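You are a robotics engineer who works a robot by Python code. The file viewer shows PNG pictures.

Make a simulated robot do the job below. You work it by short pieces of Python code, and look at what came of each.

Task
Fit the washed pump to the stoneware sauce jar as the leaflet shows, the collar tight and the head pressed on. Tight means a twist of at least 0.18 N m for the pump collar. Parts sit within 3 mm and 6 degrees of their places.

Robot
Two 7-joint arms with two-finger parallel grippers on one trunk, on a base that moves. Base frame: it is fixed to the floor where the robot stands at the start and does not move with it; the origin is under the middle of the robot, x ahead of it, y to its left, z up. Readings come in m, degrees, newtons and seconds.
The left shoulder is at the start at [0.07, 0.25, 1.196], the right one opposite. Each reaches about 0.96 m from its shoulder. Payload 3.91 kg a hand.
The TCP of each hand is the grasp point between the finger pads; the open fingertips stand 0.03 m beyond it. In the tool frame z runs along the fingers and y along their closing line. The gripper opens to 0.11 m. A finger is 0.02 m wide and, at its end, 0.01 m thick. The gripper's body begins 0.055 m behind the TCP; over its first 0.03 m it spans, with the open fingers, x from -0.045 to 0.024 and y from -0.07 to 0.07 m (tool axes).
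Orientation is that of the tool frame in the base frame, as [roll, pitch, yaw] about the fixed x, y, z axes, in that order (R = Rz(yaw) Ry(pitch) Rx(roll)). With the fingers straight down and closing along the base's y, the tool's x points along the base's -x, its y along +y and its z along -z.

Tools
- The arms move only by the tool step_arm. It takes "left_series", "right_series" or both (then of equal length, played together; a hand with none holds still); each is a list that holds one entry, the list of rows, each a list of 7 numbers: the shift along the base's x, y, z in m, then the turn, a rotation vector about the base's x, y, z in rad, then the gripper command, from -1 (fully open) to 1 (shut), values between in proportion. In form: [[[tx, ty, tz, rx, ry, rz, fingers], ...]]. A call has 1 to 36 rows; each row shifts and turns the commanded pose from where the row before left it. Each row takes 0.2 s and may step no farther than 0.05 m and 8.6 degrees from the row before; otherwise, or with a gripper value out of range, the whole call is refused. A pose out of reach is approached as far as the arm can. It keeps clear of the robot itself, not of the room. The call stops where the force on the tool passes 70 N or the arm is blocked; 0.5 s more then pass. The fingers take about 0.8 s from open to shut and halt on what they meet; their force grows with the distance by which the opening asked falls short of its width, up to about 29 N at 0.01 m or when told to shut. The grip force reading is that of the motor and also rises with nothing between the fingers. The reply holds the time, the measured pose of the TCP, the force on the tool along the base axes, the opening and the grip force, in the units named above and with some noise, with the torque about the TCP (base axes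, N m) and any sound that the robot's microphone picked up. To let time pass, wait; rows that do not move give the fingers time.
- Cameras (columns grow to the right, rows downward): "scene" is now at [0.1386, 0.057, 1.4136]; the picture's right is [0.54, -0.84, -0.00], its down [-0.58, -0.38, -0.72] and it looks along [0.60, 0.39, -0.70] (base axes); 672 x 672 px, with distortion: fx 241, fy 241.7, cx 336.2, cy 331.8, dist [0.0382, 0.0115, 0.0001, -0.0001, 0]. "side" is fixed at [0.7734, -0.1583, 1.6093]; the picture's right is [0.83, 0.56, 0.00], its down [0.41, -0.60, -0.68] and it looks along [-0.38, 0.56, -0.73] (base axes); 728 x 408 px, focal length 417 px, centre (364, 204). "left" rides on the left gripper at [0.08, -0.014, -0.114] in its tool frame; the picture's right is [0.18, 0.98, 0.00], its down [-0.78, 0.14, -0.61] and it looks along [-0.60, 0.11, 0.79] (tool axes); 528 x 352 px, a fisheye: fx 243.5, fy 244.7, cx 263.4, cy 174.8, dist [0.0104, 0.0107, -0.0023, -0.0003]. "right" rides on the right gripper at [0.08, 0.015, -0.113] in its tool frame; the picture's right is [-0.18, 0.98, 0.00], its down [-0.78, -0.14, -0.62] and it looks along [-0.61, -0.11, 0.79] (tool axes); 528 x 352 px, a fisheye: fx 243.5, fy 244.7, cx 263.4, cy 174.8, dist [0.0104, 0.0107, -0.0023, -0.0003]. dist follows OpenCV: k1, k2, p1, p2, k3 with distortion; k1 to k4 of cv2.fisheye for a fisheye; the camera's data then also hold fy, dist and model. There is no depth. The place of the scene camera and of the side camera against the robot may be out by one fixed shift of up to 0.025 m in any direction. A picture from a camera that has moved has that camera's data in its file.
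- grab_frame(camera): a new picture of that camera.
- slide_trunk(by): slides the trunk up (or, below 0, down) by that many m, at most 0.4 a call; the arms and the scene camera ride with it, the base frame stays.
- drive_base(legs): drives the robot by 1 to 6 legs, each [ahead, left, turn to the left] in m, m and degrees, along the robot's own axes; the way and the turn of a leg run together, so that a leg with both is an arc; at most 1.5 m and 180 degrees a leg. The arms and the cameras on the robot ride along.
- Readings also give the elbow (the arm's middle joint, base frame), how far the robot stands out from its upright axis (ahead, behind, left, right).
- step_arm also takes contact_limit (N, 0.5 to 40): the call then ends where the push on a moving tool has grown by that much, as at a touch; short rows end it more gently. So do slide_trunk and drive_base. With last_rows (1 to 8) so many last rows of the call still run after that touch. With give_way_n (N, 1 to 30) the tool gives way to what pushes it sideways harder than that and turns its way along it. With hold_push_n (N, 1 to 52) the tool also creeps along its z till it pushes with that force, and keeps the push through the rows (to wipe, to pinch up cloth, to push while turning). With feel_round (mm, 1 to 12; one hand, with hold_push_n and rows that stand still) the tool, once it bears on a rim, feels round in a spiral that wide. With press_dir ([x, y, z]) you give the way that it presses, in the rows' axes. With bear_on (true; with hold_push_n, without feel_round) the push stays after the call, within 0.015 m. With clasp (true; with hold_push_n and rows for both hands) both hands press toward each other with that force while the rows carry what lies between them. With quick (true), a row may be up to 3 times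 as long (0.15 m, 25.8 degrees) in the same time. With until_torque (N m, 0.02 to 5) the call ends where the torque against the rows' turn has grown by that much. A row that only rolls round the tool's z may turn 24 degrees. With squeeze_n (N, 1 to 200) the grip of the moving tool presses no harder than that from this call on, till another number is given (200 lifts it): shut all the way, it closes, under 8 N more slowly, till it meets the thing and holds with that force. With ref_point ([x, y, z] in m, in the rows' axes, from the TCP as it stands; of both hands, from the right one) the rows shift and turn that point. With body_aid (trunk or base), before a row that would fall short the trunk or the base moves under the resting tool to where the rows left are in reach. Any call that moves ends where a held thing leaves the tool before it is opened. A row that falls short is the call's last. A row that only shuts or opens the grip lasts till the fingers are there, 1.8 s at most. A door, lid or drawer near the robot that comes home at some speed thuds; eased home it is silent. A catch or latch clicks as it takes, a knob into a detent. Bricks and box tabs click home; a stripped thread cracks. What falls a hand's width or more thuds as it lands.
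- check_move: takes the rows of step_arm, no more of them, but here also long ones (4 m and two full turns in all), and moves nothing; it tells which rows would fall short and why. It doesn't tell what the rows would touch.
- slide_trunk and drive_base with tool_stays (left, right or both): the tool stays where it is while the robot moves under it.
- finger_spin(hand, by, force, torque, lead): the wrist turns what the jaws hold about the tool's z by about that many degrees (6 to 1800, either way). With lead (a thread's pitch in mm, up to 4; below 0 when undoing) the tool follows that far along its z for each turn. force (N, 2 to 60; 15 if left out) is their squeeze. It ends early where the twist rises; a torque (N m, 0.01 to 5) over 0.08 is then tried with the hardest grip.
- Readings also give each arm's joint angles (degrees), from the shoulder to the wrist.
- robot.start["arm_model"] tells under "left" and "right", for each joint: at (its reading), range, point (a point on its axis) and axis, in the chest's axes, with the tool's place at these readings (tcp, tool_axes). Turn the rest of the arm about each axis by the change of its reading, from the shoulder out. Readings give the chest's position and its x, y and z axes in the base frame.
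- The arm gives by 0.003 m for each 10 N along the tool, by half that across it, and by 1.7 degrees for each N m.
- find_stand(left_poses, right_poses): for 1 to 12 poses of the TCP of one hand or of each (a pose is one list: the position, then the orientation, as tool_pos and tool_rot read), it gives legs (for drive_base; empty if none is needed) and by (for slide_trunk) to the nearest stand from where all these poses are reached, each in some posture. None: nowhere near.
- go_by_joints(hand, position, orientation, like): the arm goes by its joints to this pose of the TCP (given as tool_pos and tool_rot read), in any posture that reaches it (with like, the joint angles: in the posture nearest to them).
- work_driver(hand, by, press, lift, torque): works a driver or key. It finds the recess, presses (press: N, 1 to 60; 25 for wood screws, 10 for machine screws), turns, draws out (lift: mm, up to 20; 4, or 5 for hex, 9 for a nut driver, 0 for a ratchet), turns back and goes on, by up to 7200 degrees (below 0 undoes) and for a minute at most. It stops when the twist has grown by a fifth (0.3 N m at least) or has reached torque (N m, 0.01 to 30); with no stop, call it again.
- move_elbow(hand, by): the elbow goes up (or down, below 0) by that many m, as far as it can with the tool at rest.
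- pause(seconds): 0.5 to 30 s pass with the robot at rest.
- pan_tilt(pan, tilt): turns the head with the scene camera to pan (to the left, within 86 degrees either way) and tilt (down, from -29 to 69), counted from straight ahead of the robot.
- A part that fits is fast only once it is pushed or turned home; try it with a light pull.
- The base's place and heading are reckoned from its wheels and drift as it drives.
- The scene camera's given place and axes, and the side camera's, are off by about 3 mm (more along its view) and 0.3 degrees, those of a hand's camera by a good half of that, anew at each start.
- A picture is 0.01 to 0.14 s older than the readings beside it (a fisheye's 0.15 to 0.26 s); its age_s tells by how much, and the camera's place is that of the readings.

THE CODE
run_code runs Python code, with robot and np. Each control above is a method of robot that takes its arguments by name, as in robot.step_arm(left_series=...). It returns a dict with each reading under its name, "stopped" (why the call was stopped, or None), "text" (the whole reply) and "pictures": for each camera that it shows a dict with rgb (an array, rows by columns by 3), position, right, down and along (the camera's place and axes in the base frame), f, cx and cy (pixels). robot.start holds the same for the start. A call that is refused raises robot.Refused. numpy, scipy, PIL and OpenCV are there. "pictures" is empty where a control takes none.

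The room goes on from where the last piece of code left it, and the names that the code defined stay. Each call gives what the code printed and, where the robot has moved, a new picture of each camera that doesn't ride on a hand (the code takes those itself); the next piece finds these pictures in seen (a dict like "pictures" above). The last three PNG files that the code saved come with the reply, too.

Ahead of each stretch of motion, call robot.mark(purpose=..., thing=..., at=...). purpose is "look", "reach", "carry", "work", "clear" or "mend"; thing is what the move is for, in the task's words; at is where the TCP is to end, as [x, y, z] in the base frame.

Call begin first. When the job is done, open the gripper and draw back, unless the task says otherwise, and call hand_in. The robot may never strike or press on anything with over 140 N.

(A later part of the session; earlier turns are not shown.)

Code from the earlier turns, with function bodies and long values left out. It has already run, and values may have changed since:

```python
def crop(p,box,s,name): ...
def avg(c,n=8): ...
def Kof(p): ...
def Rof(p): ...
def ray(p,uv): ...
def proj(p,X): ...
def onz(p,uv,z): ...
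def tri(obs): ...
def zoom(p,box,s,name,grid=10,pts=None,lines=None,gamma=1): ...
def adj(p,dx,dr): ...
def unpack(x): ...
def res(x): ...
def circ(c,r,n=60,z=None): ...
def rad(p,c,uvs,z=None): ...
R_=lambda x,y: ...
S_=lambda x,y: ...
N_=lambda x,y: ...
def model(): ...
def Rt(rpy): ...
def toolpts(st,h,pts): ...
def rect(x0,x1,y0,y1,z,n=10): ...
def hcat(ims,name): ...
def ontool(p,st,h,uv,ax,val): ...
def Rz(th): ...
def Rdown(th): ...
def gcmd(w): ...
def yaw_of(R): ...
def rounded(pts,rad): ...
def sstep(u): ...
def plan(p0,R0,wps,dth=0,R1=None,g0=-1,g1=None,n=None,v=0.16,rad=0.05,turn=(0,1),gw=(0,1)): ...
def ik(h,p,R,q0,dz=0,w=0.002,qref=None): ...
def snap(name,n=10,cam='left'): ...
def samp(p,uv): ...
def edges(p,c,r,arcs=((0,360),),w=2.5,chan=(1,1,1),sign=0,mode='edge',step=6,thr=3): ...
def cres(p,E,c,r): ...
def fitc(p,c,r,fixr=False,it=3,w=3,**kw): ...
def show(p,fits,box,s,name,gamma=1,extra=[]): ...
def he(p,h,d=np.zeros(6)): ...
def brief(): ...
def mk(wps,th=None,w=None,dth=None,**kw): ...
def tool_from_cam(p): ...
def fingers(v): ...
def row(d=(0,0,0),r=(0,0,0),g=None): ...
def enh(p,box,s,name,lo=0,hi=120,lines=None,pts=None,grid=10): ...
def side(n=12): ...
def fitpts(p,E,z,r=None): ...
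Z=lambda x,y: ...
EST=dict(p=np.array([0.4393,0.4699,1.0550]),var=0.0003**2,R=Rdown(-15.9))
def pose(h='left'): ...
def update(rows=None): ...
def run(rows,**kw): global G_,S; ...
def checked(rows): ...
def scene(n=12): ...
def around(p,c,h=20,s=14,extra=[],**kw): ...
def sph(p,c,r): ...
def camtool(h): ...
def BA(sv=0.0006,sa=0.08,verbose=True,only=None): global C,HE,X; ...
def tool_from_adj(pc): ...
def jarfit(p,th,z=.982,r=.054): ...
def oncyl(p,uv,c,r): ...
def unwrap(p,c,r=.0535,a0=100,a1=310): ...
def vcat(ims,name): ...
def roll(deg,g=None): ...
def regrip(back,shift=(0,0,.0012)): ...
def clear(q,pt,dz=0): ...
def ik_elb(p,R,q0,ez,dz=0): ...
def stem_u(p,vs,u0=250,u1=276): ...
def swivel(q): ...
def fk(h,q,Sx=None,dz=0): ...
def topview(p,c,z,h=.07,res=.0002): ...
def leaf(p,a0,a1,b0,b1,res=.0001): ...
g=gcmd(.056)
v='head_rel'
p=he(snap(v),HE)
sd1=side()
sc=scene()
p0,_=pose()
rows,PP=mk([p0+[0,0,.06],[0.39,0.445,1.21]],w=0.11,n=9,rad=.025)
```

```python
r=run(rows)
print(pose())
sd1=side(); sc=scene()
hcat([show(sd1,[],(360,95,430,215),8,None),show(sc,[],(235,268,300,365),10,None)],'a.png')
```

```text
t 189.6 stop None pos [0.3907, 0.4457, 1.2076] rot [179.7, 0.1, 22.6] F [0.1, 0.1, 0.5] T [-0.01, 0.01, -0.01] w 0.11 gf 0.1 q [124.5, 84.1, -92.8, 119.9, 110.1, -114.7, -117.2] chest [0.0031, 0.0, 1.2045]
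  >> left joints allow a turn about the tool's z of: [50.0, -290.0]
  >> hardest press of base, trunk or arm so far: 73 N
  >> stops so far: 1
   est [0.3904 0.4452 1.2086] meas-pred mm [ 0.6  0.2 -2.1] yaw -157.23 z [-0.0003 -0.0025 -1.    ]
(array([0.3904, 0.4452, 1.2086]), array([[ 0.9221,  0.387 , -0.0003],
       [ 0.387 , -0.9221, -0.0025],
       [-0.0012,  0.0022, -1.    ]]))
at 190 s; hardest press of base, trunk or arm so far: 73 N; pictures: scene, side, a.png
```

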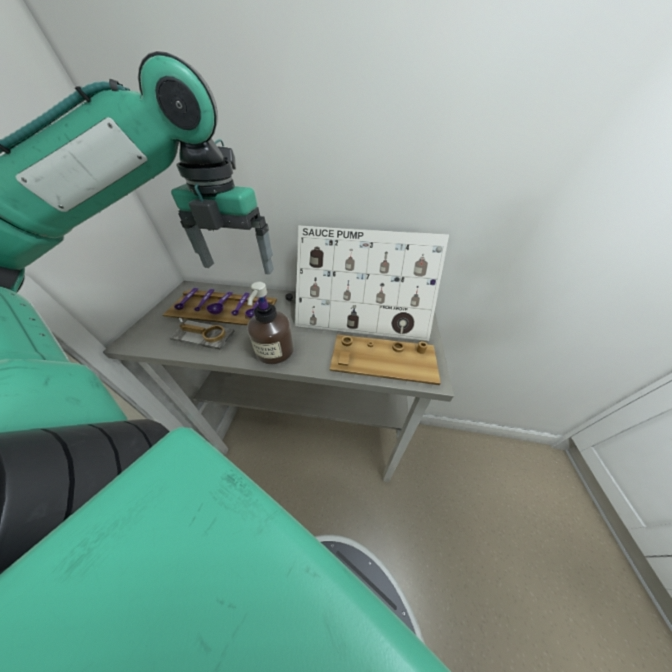

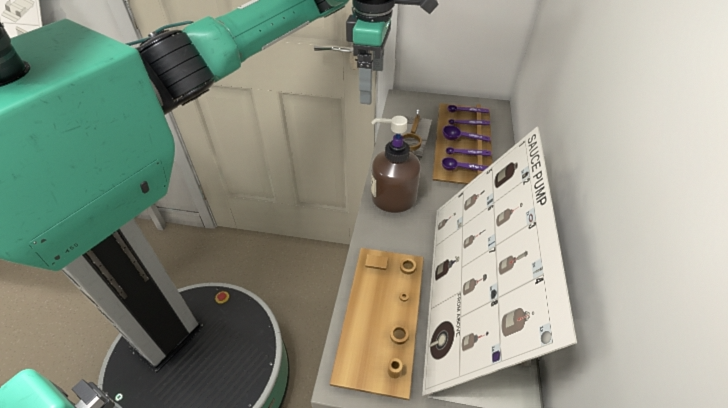

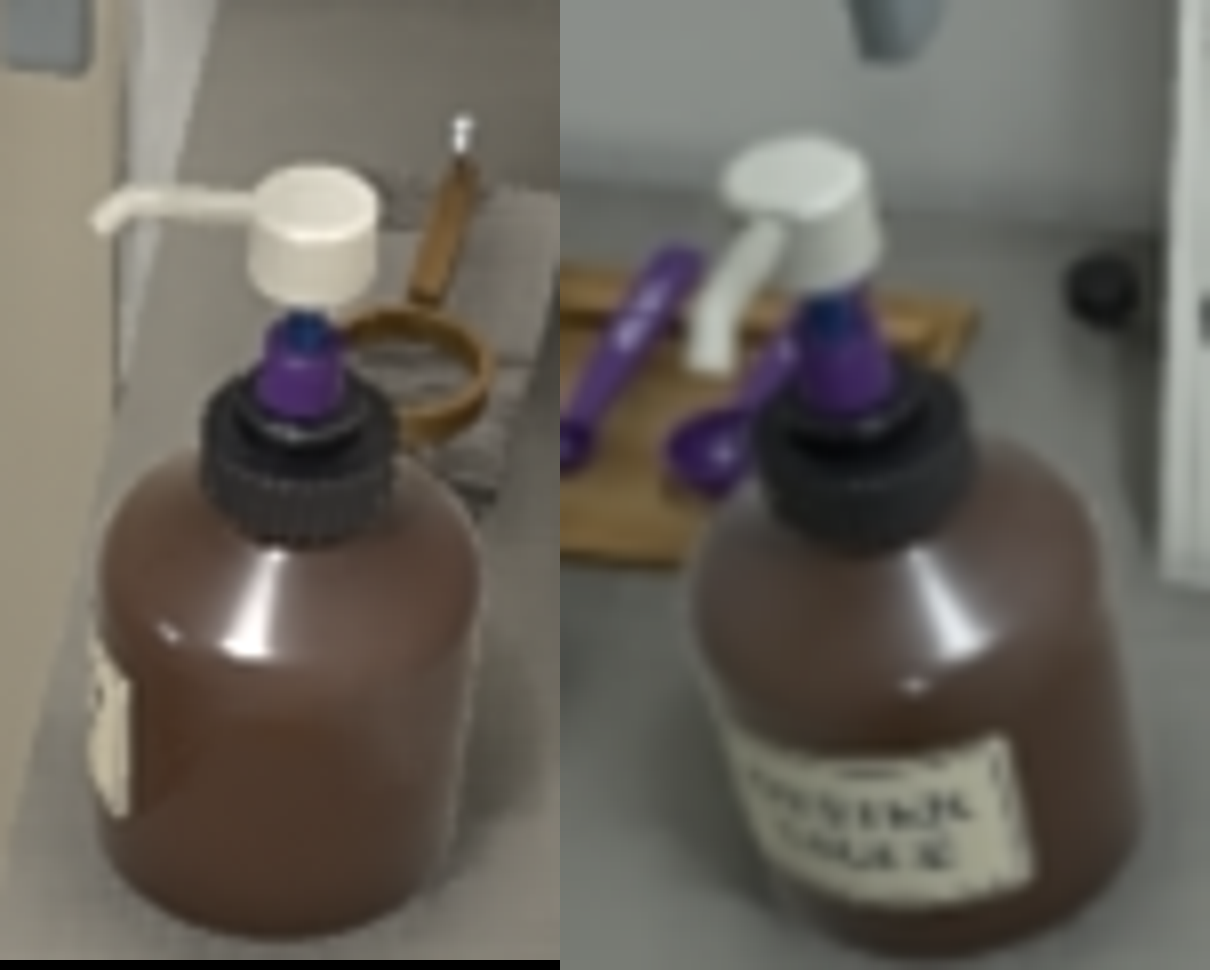

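```python
from PIL import Image
st=robot.start['pictures']
print(list(st.keys()))
a=robot.grab_frame(camera='scene')['pictures']['scene']
b=robot.grab_frame(camera='side')['pictures']['side']
l=robot.grab_frame(camera='left')['pictures']['left']
def cr(p,box,s):
    im=Image.fromarray(np.asarray(p['rgb']).astype('uint8')).crop(box)
    return im.resize((int(im.width*s),int(im.height*s)),Image.LANCZOS)
i0=cr(st['scene'],(140,215,470,410),4); i1=cr(a,(140,215,470,410),4)
o=Image.new('RGB',(i0.width,i0.height*2)); o.paste(i0,(0,0)); o.paste(i1,(0,i0.height)); o.save('c1.png')
i0=cr(st['side'],(310,80,590,408),3); i1=cr(b,(310,80,590,408),3)
o=Image.new('RGB',(i0.width*2,i0.height)); o.paste(i0,(0,0)); o.paste(i1,(i0.width,0)); o.save('c2.png')
cr(l,(0,0,528,352),3).save('c3.png')
```

```text
['scene', 'right', 'left', 'side']
at 190 s; hardest press of base, trunk or arm so far: 73 N; pictures: c1.png, c2.png, c3.png
```

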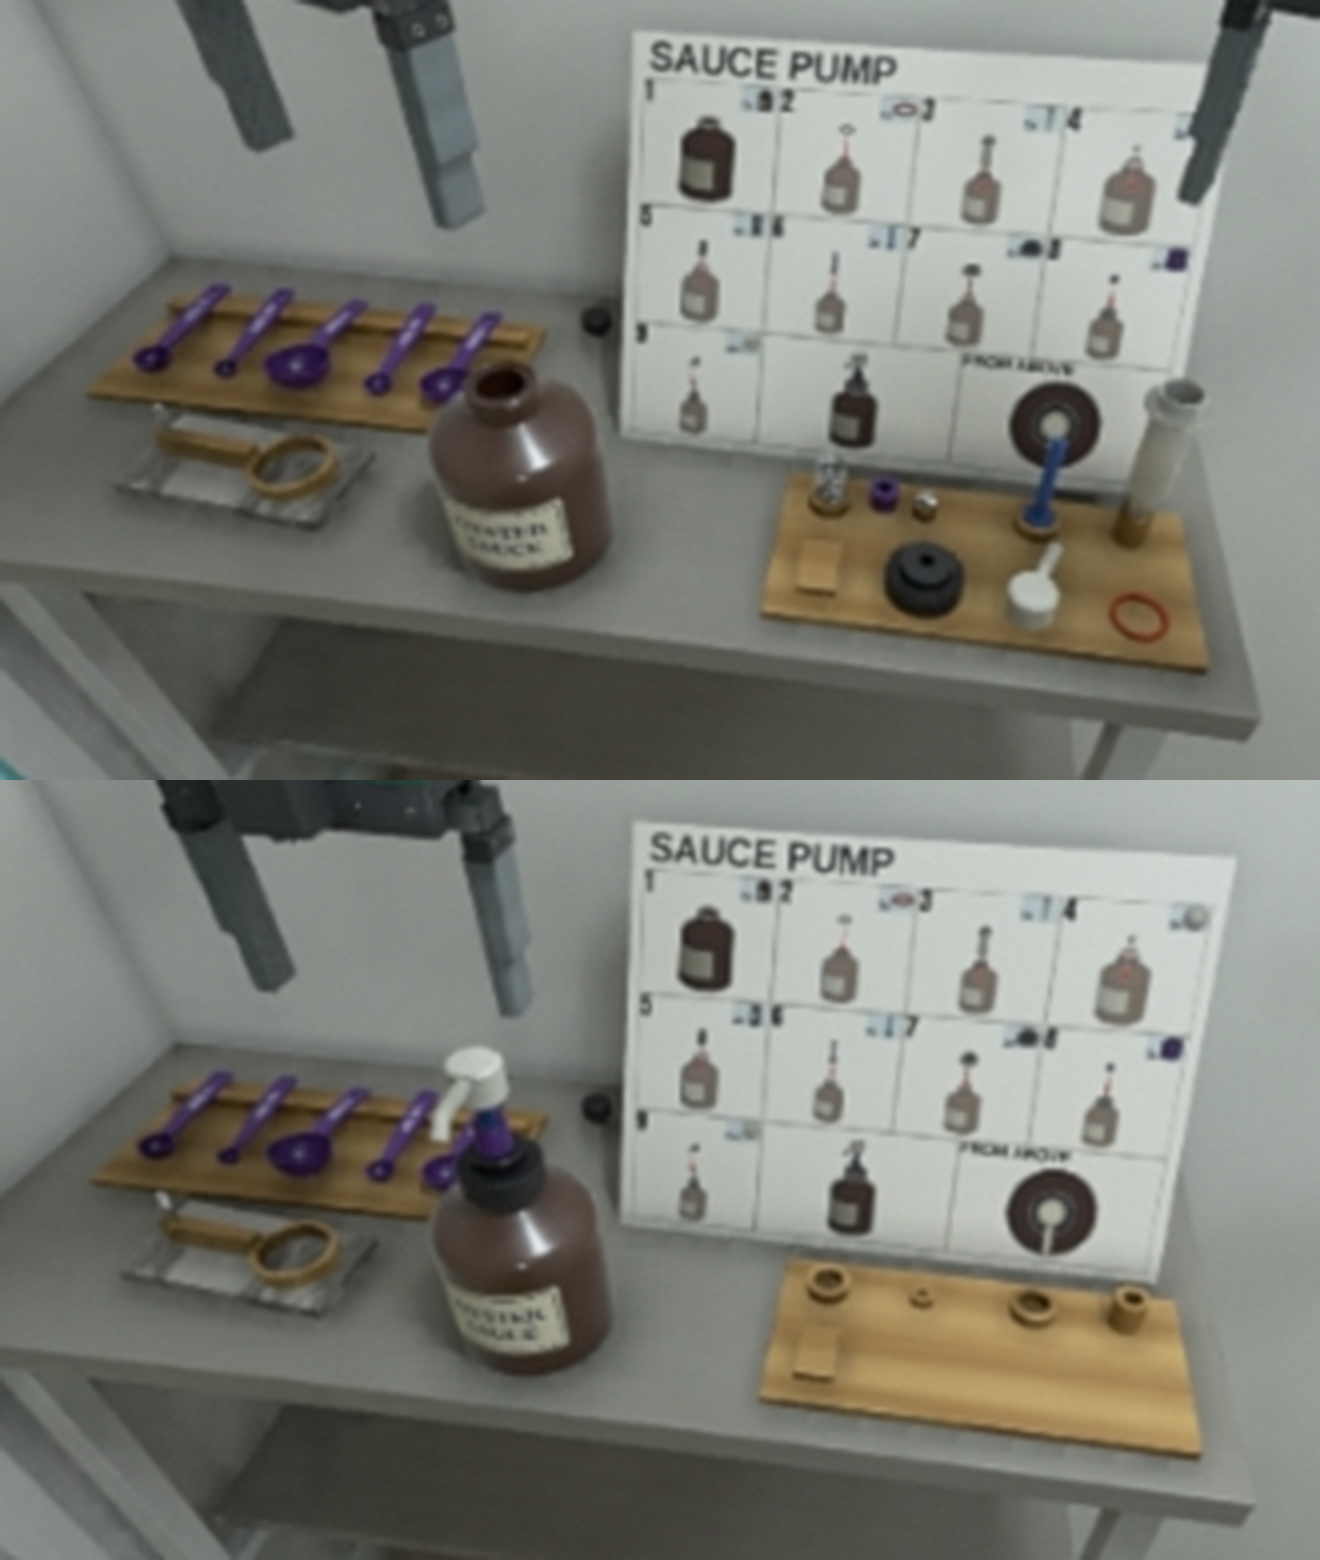

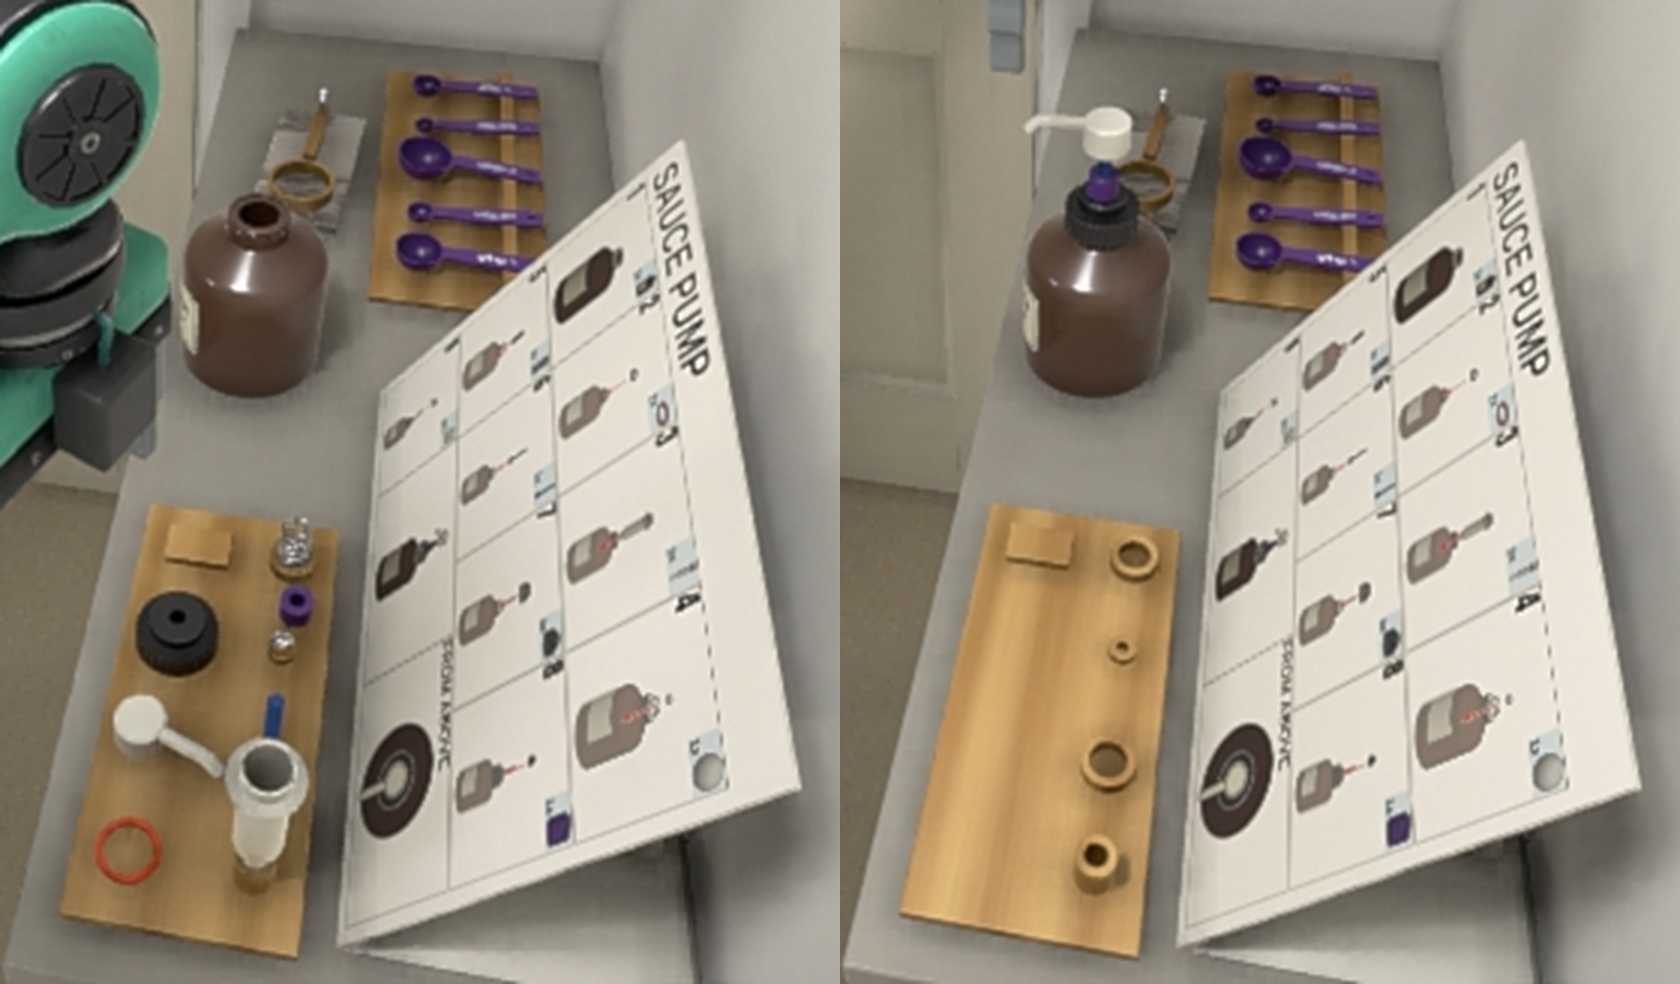

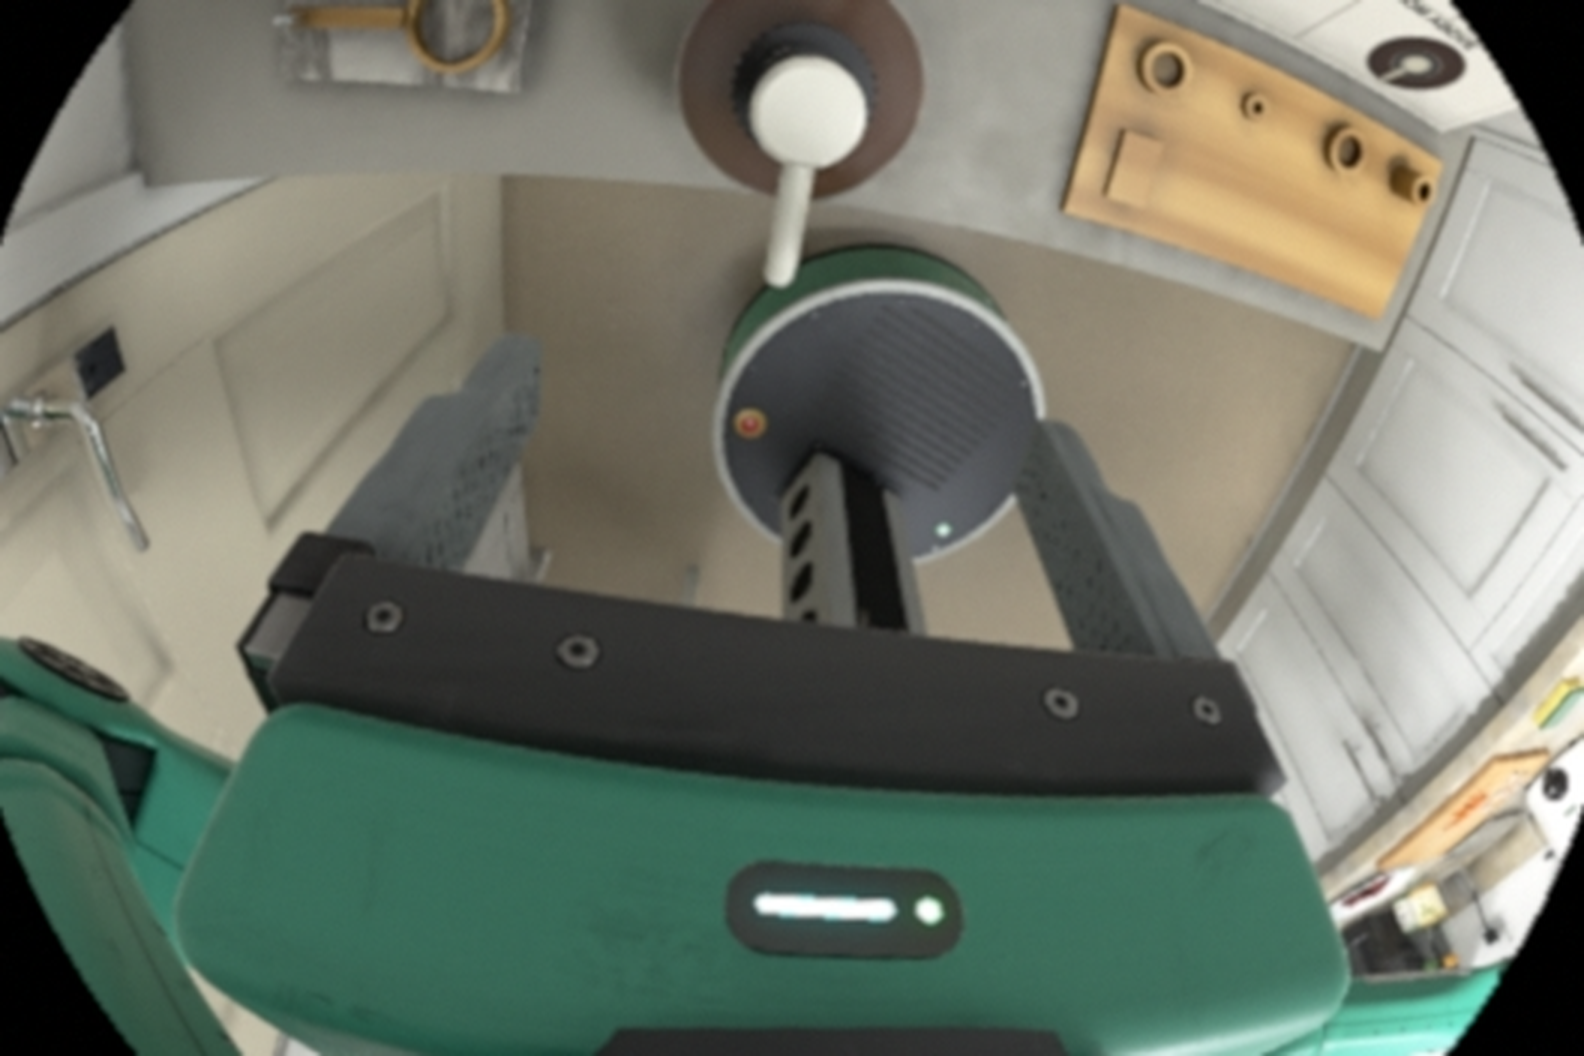

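Request:
hand_in()

```text
Handed in.
```

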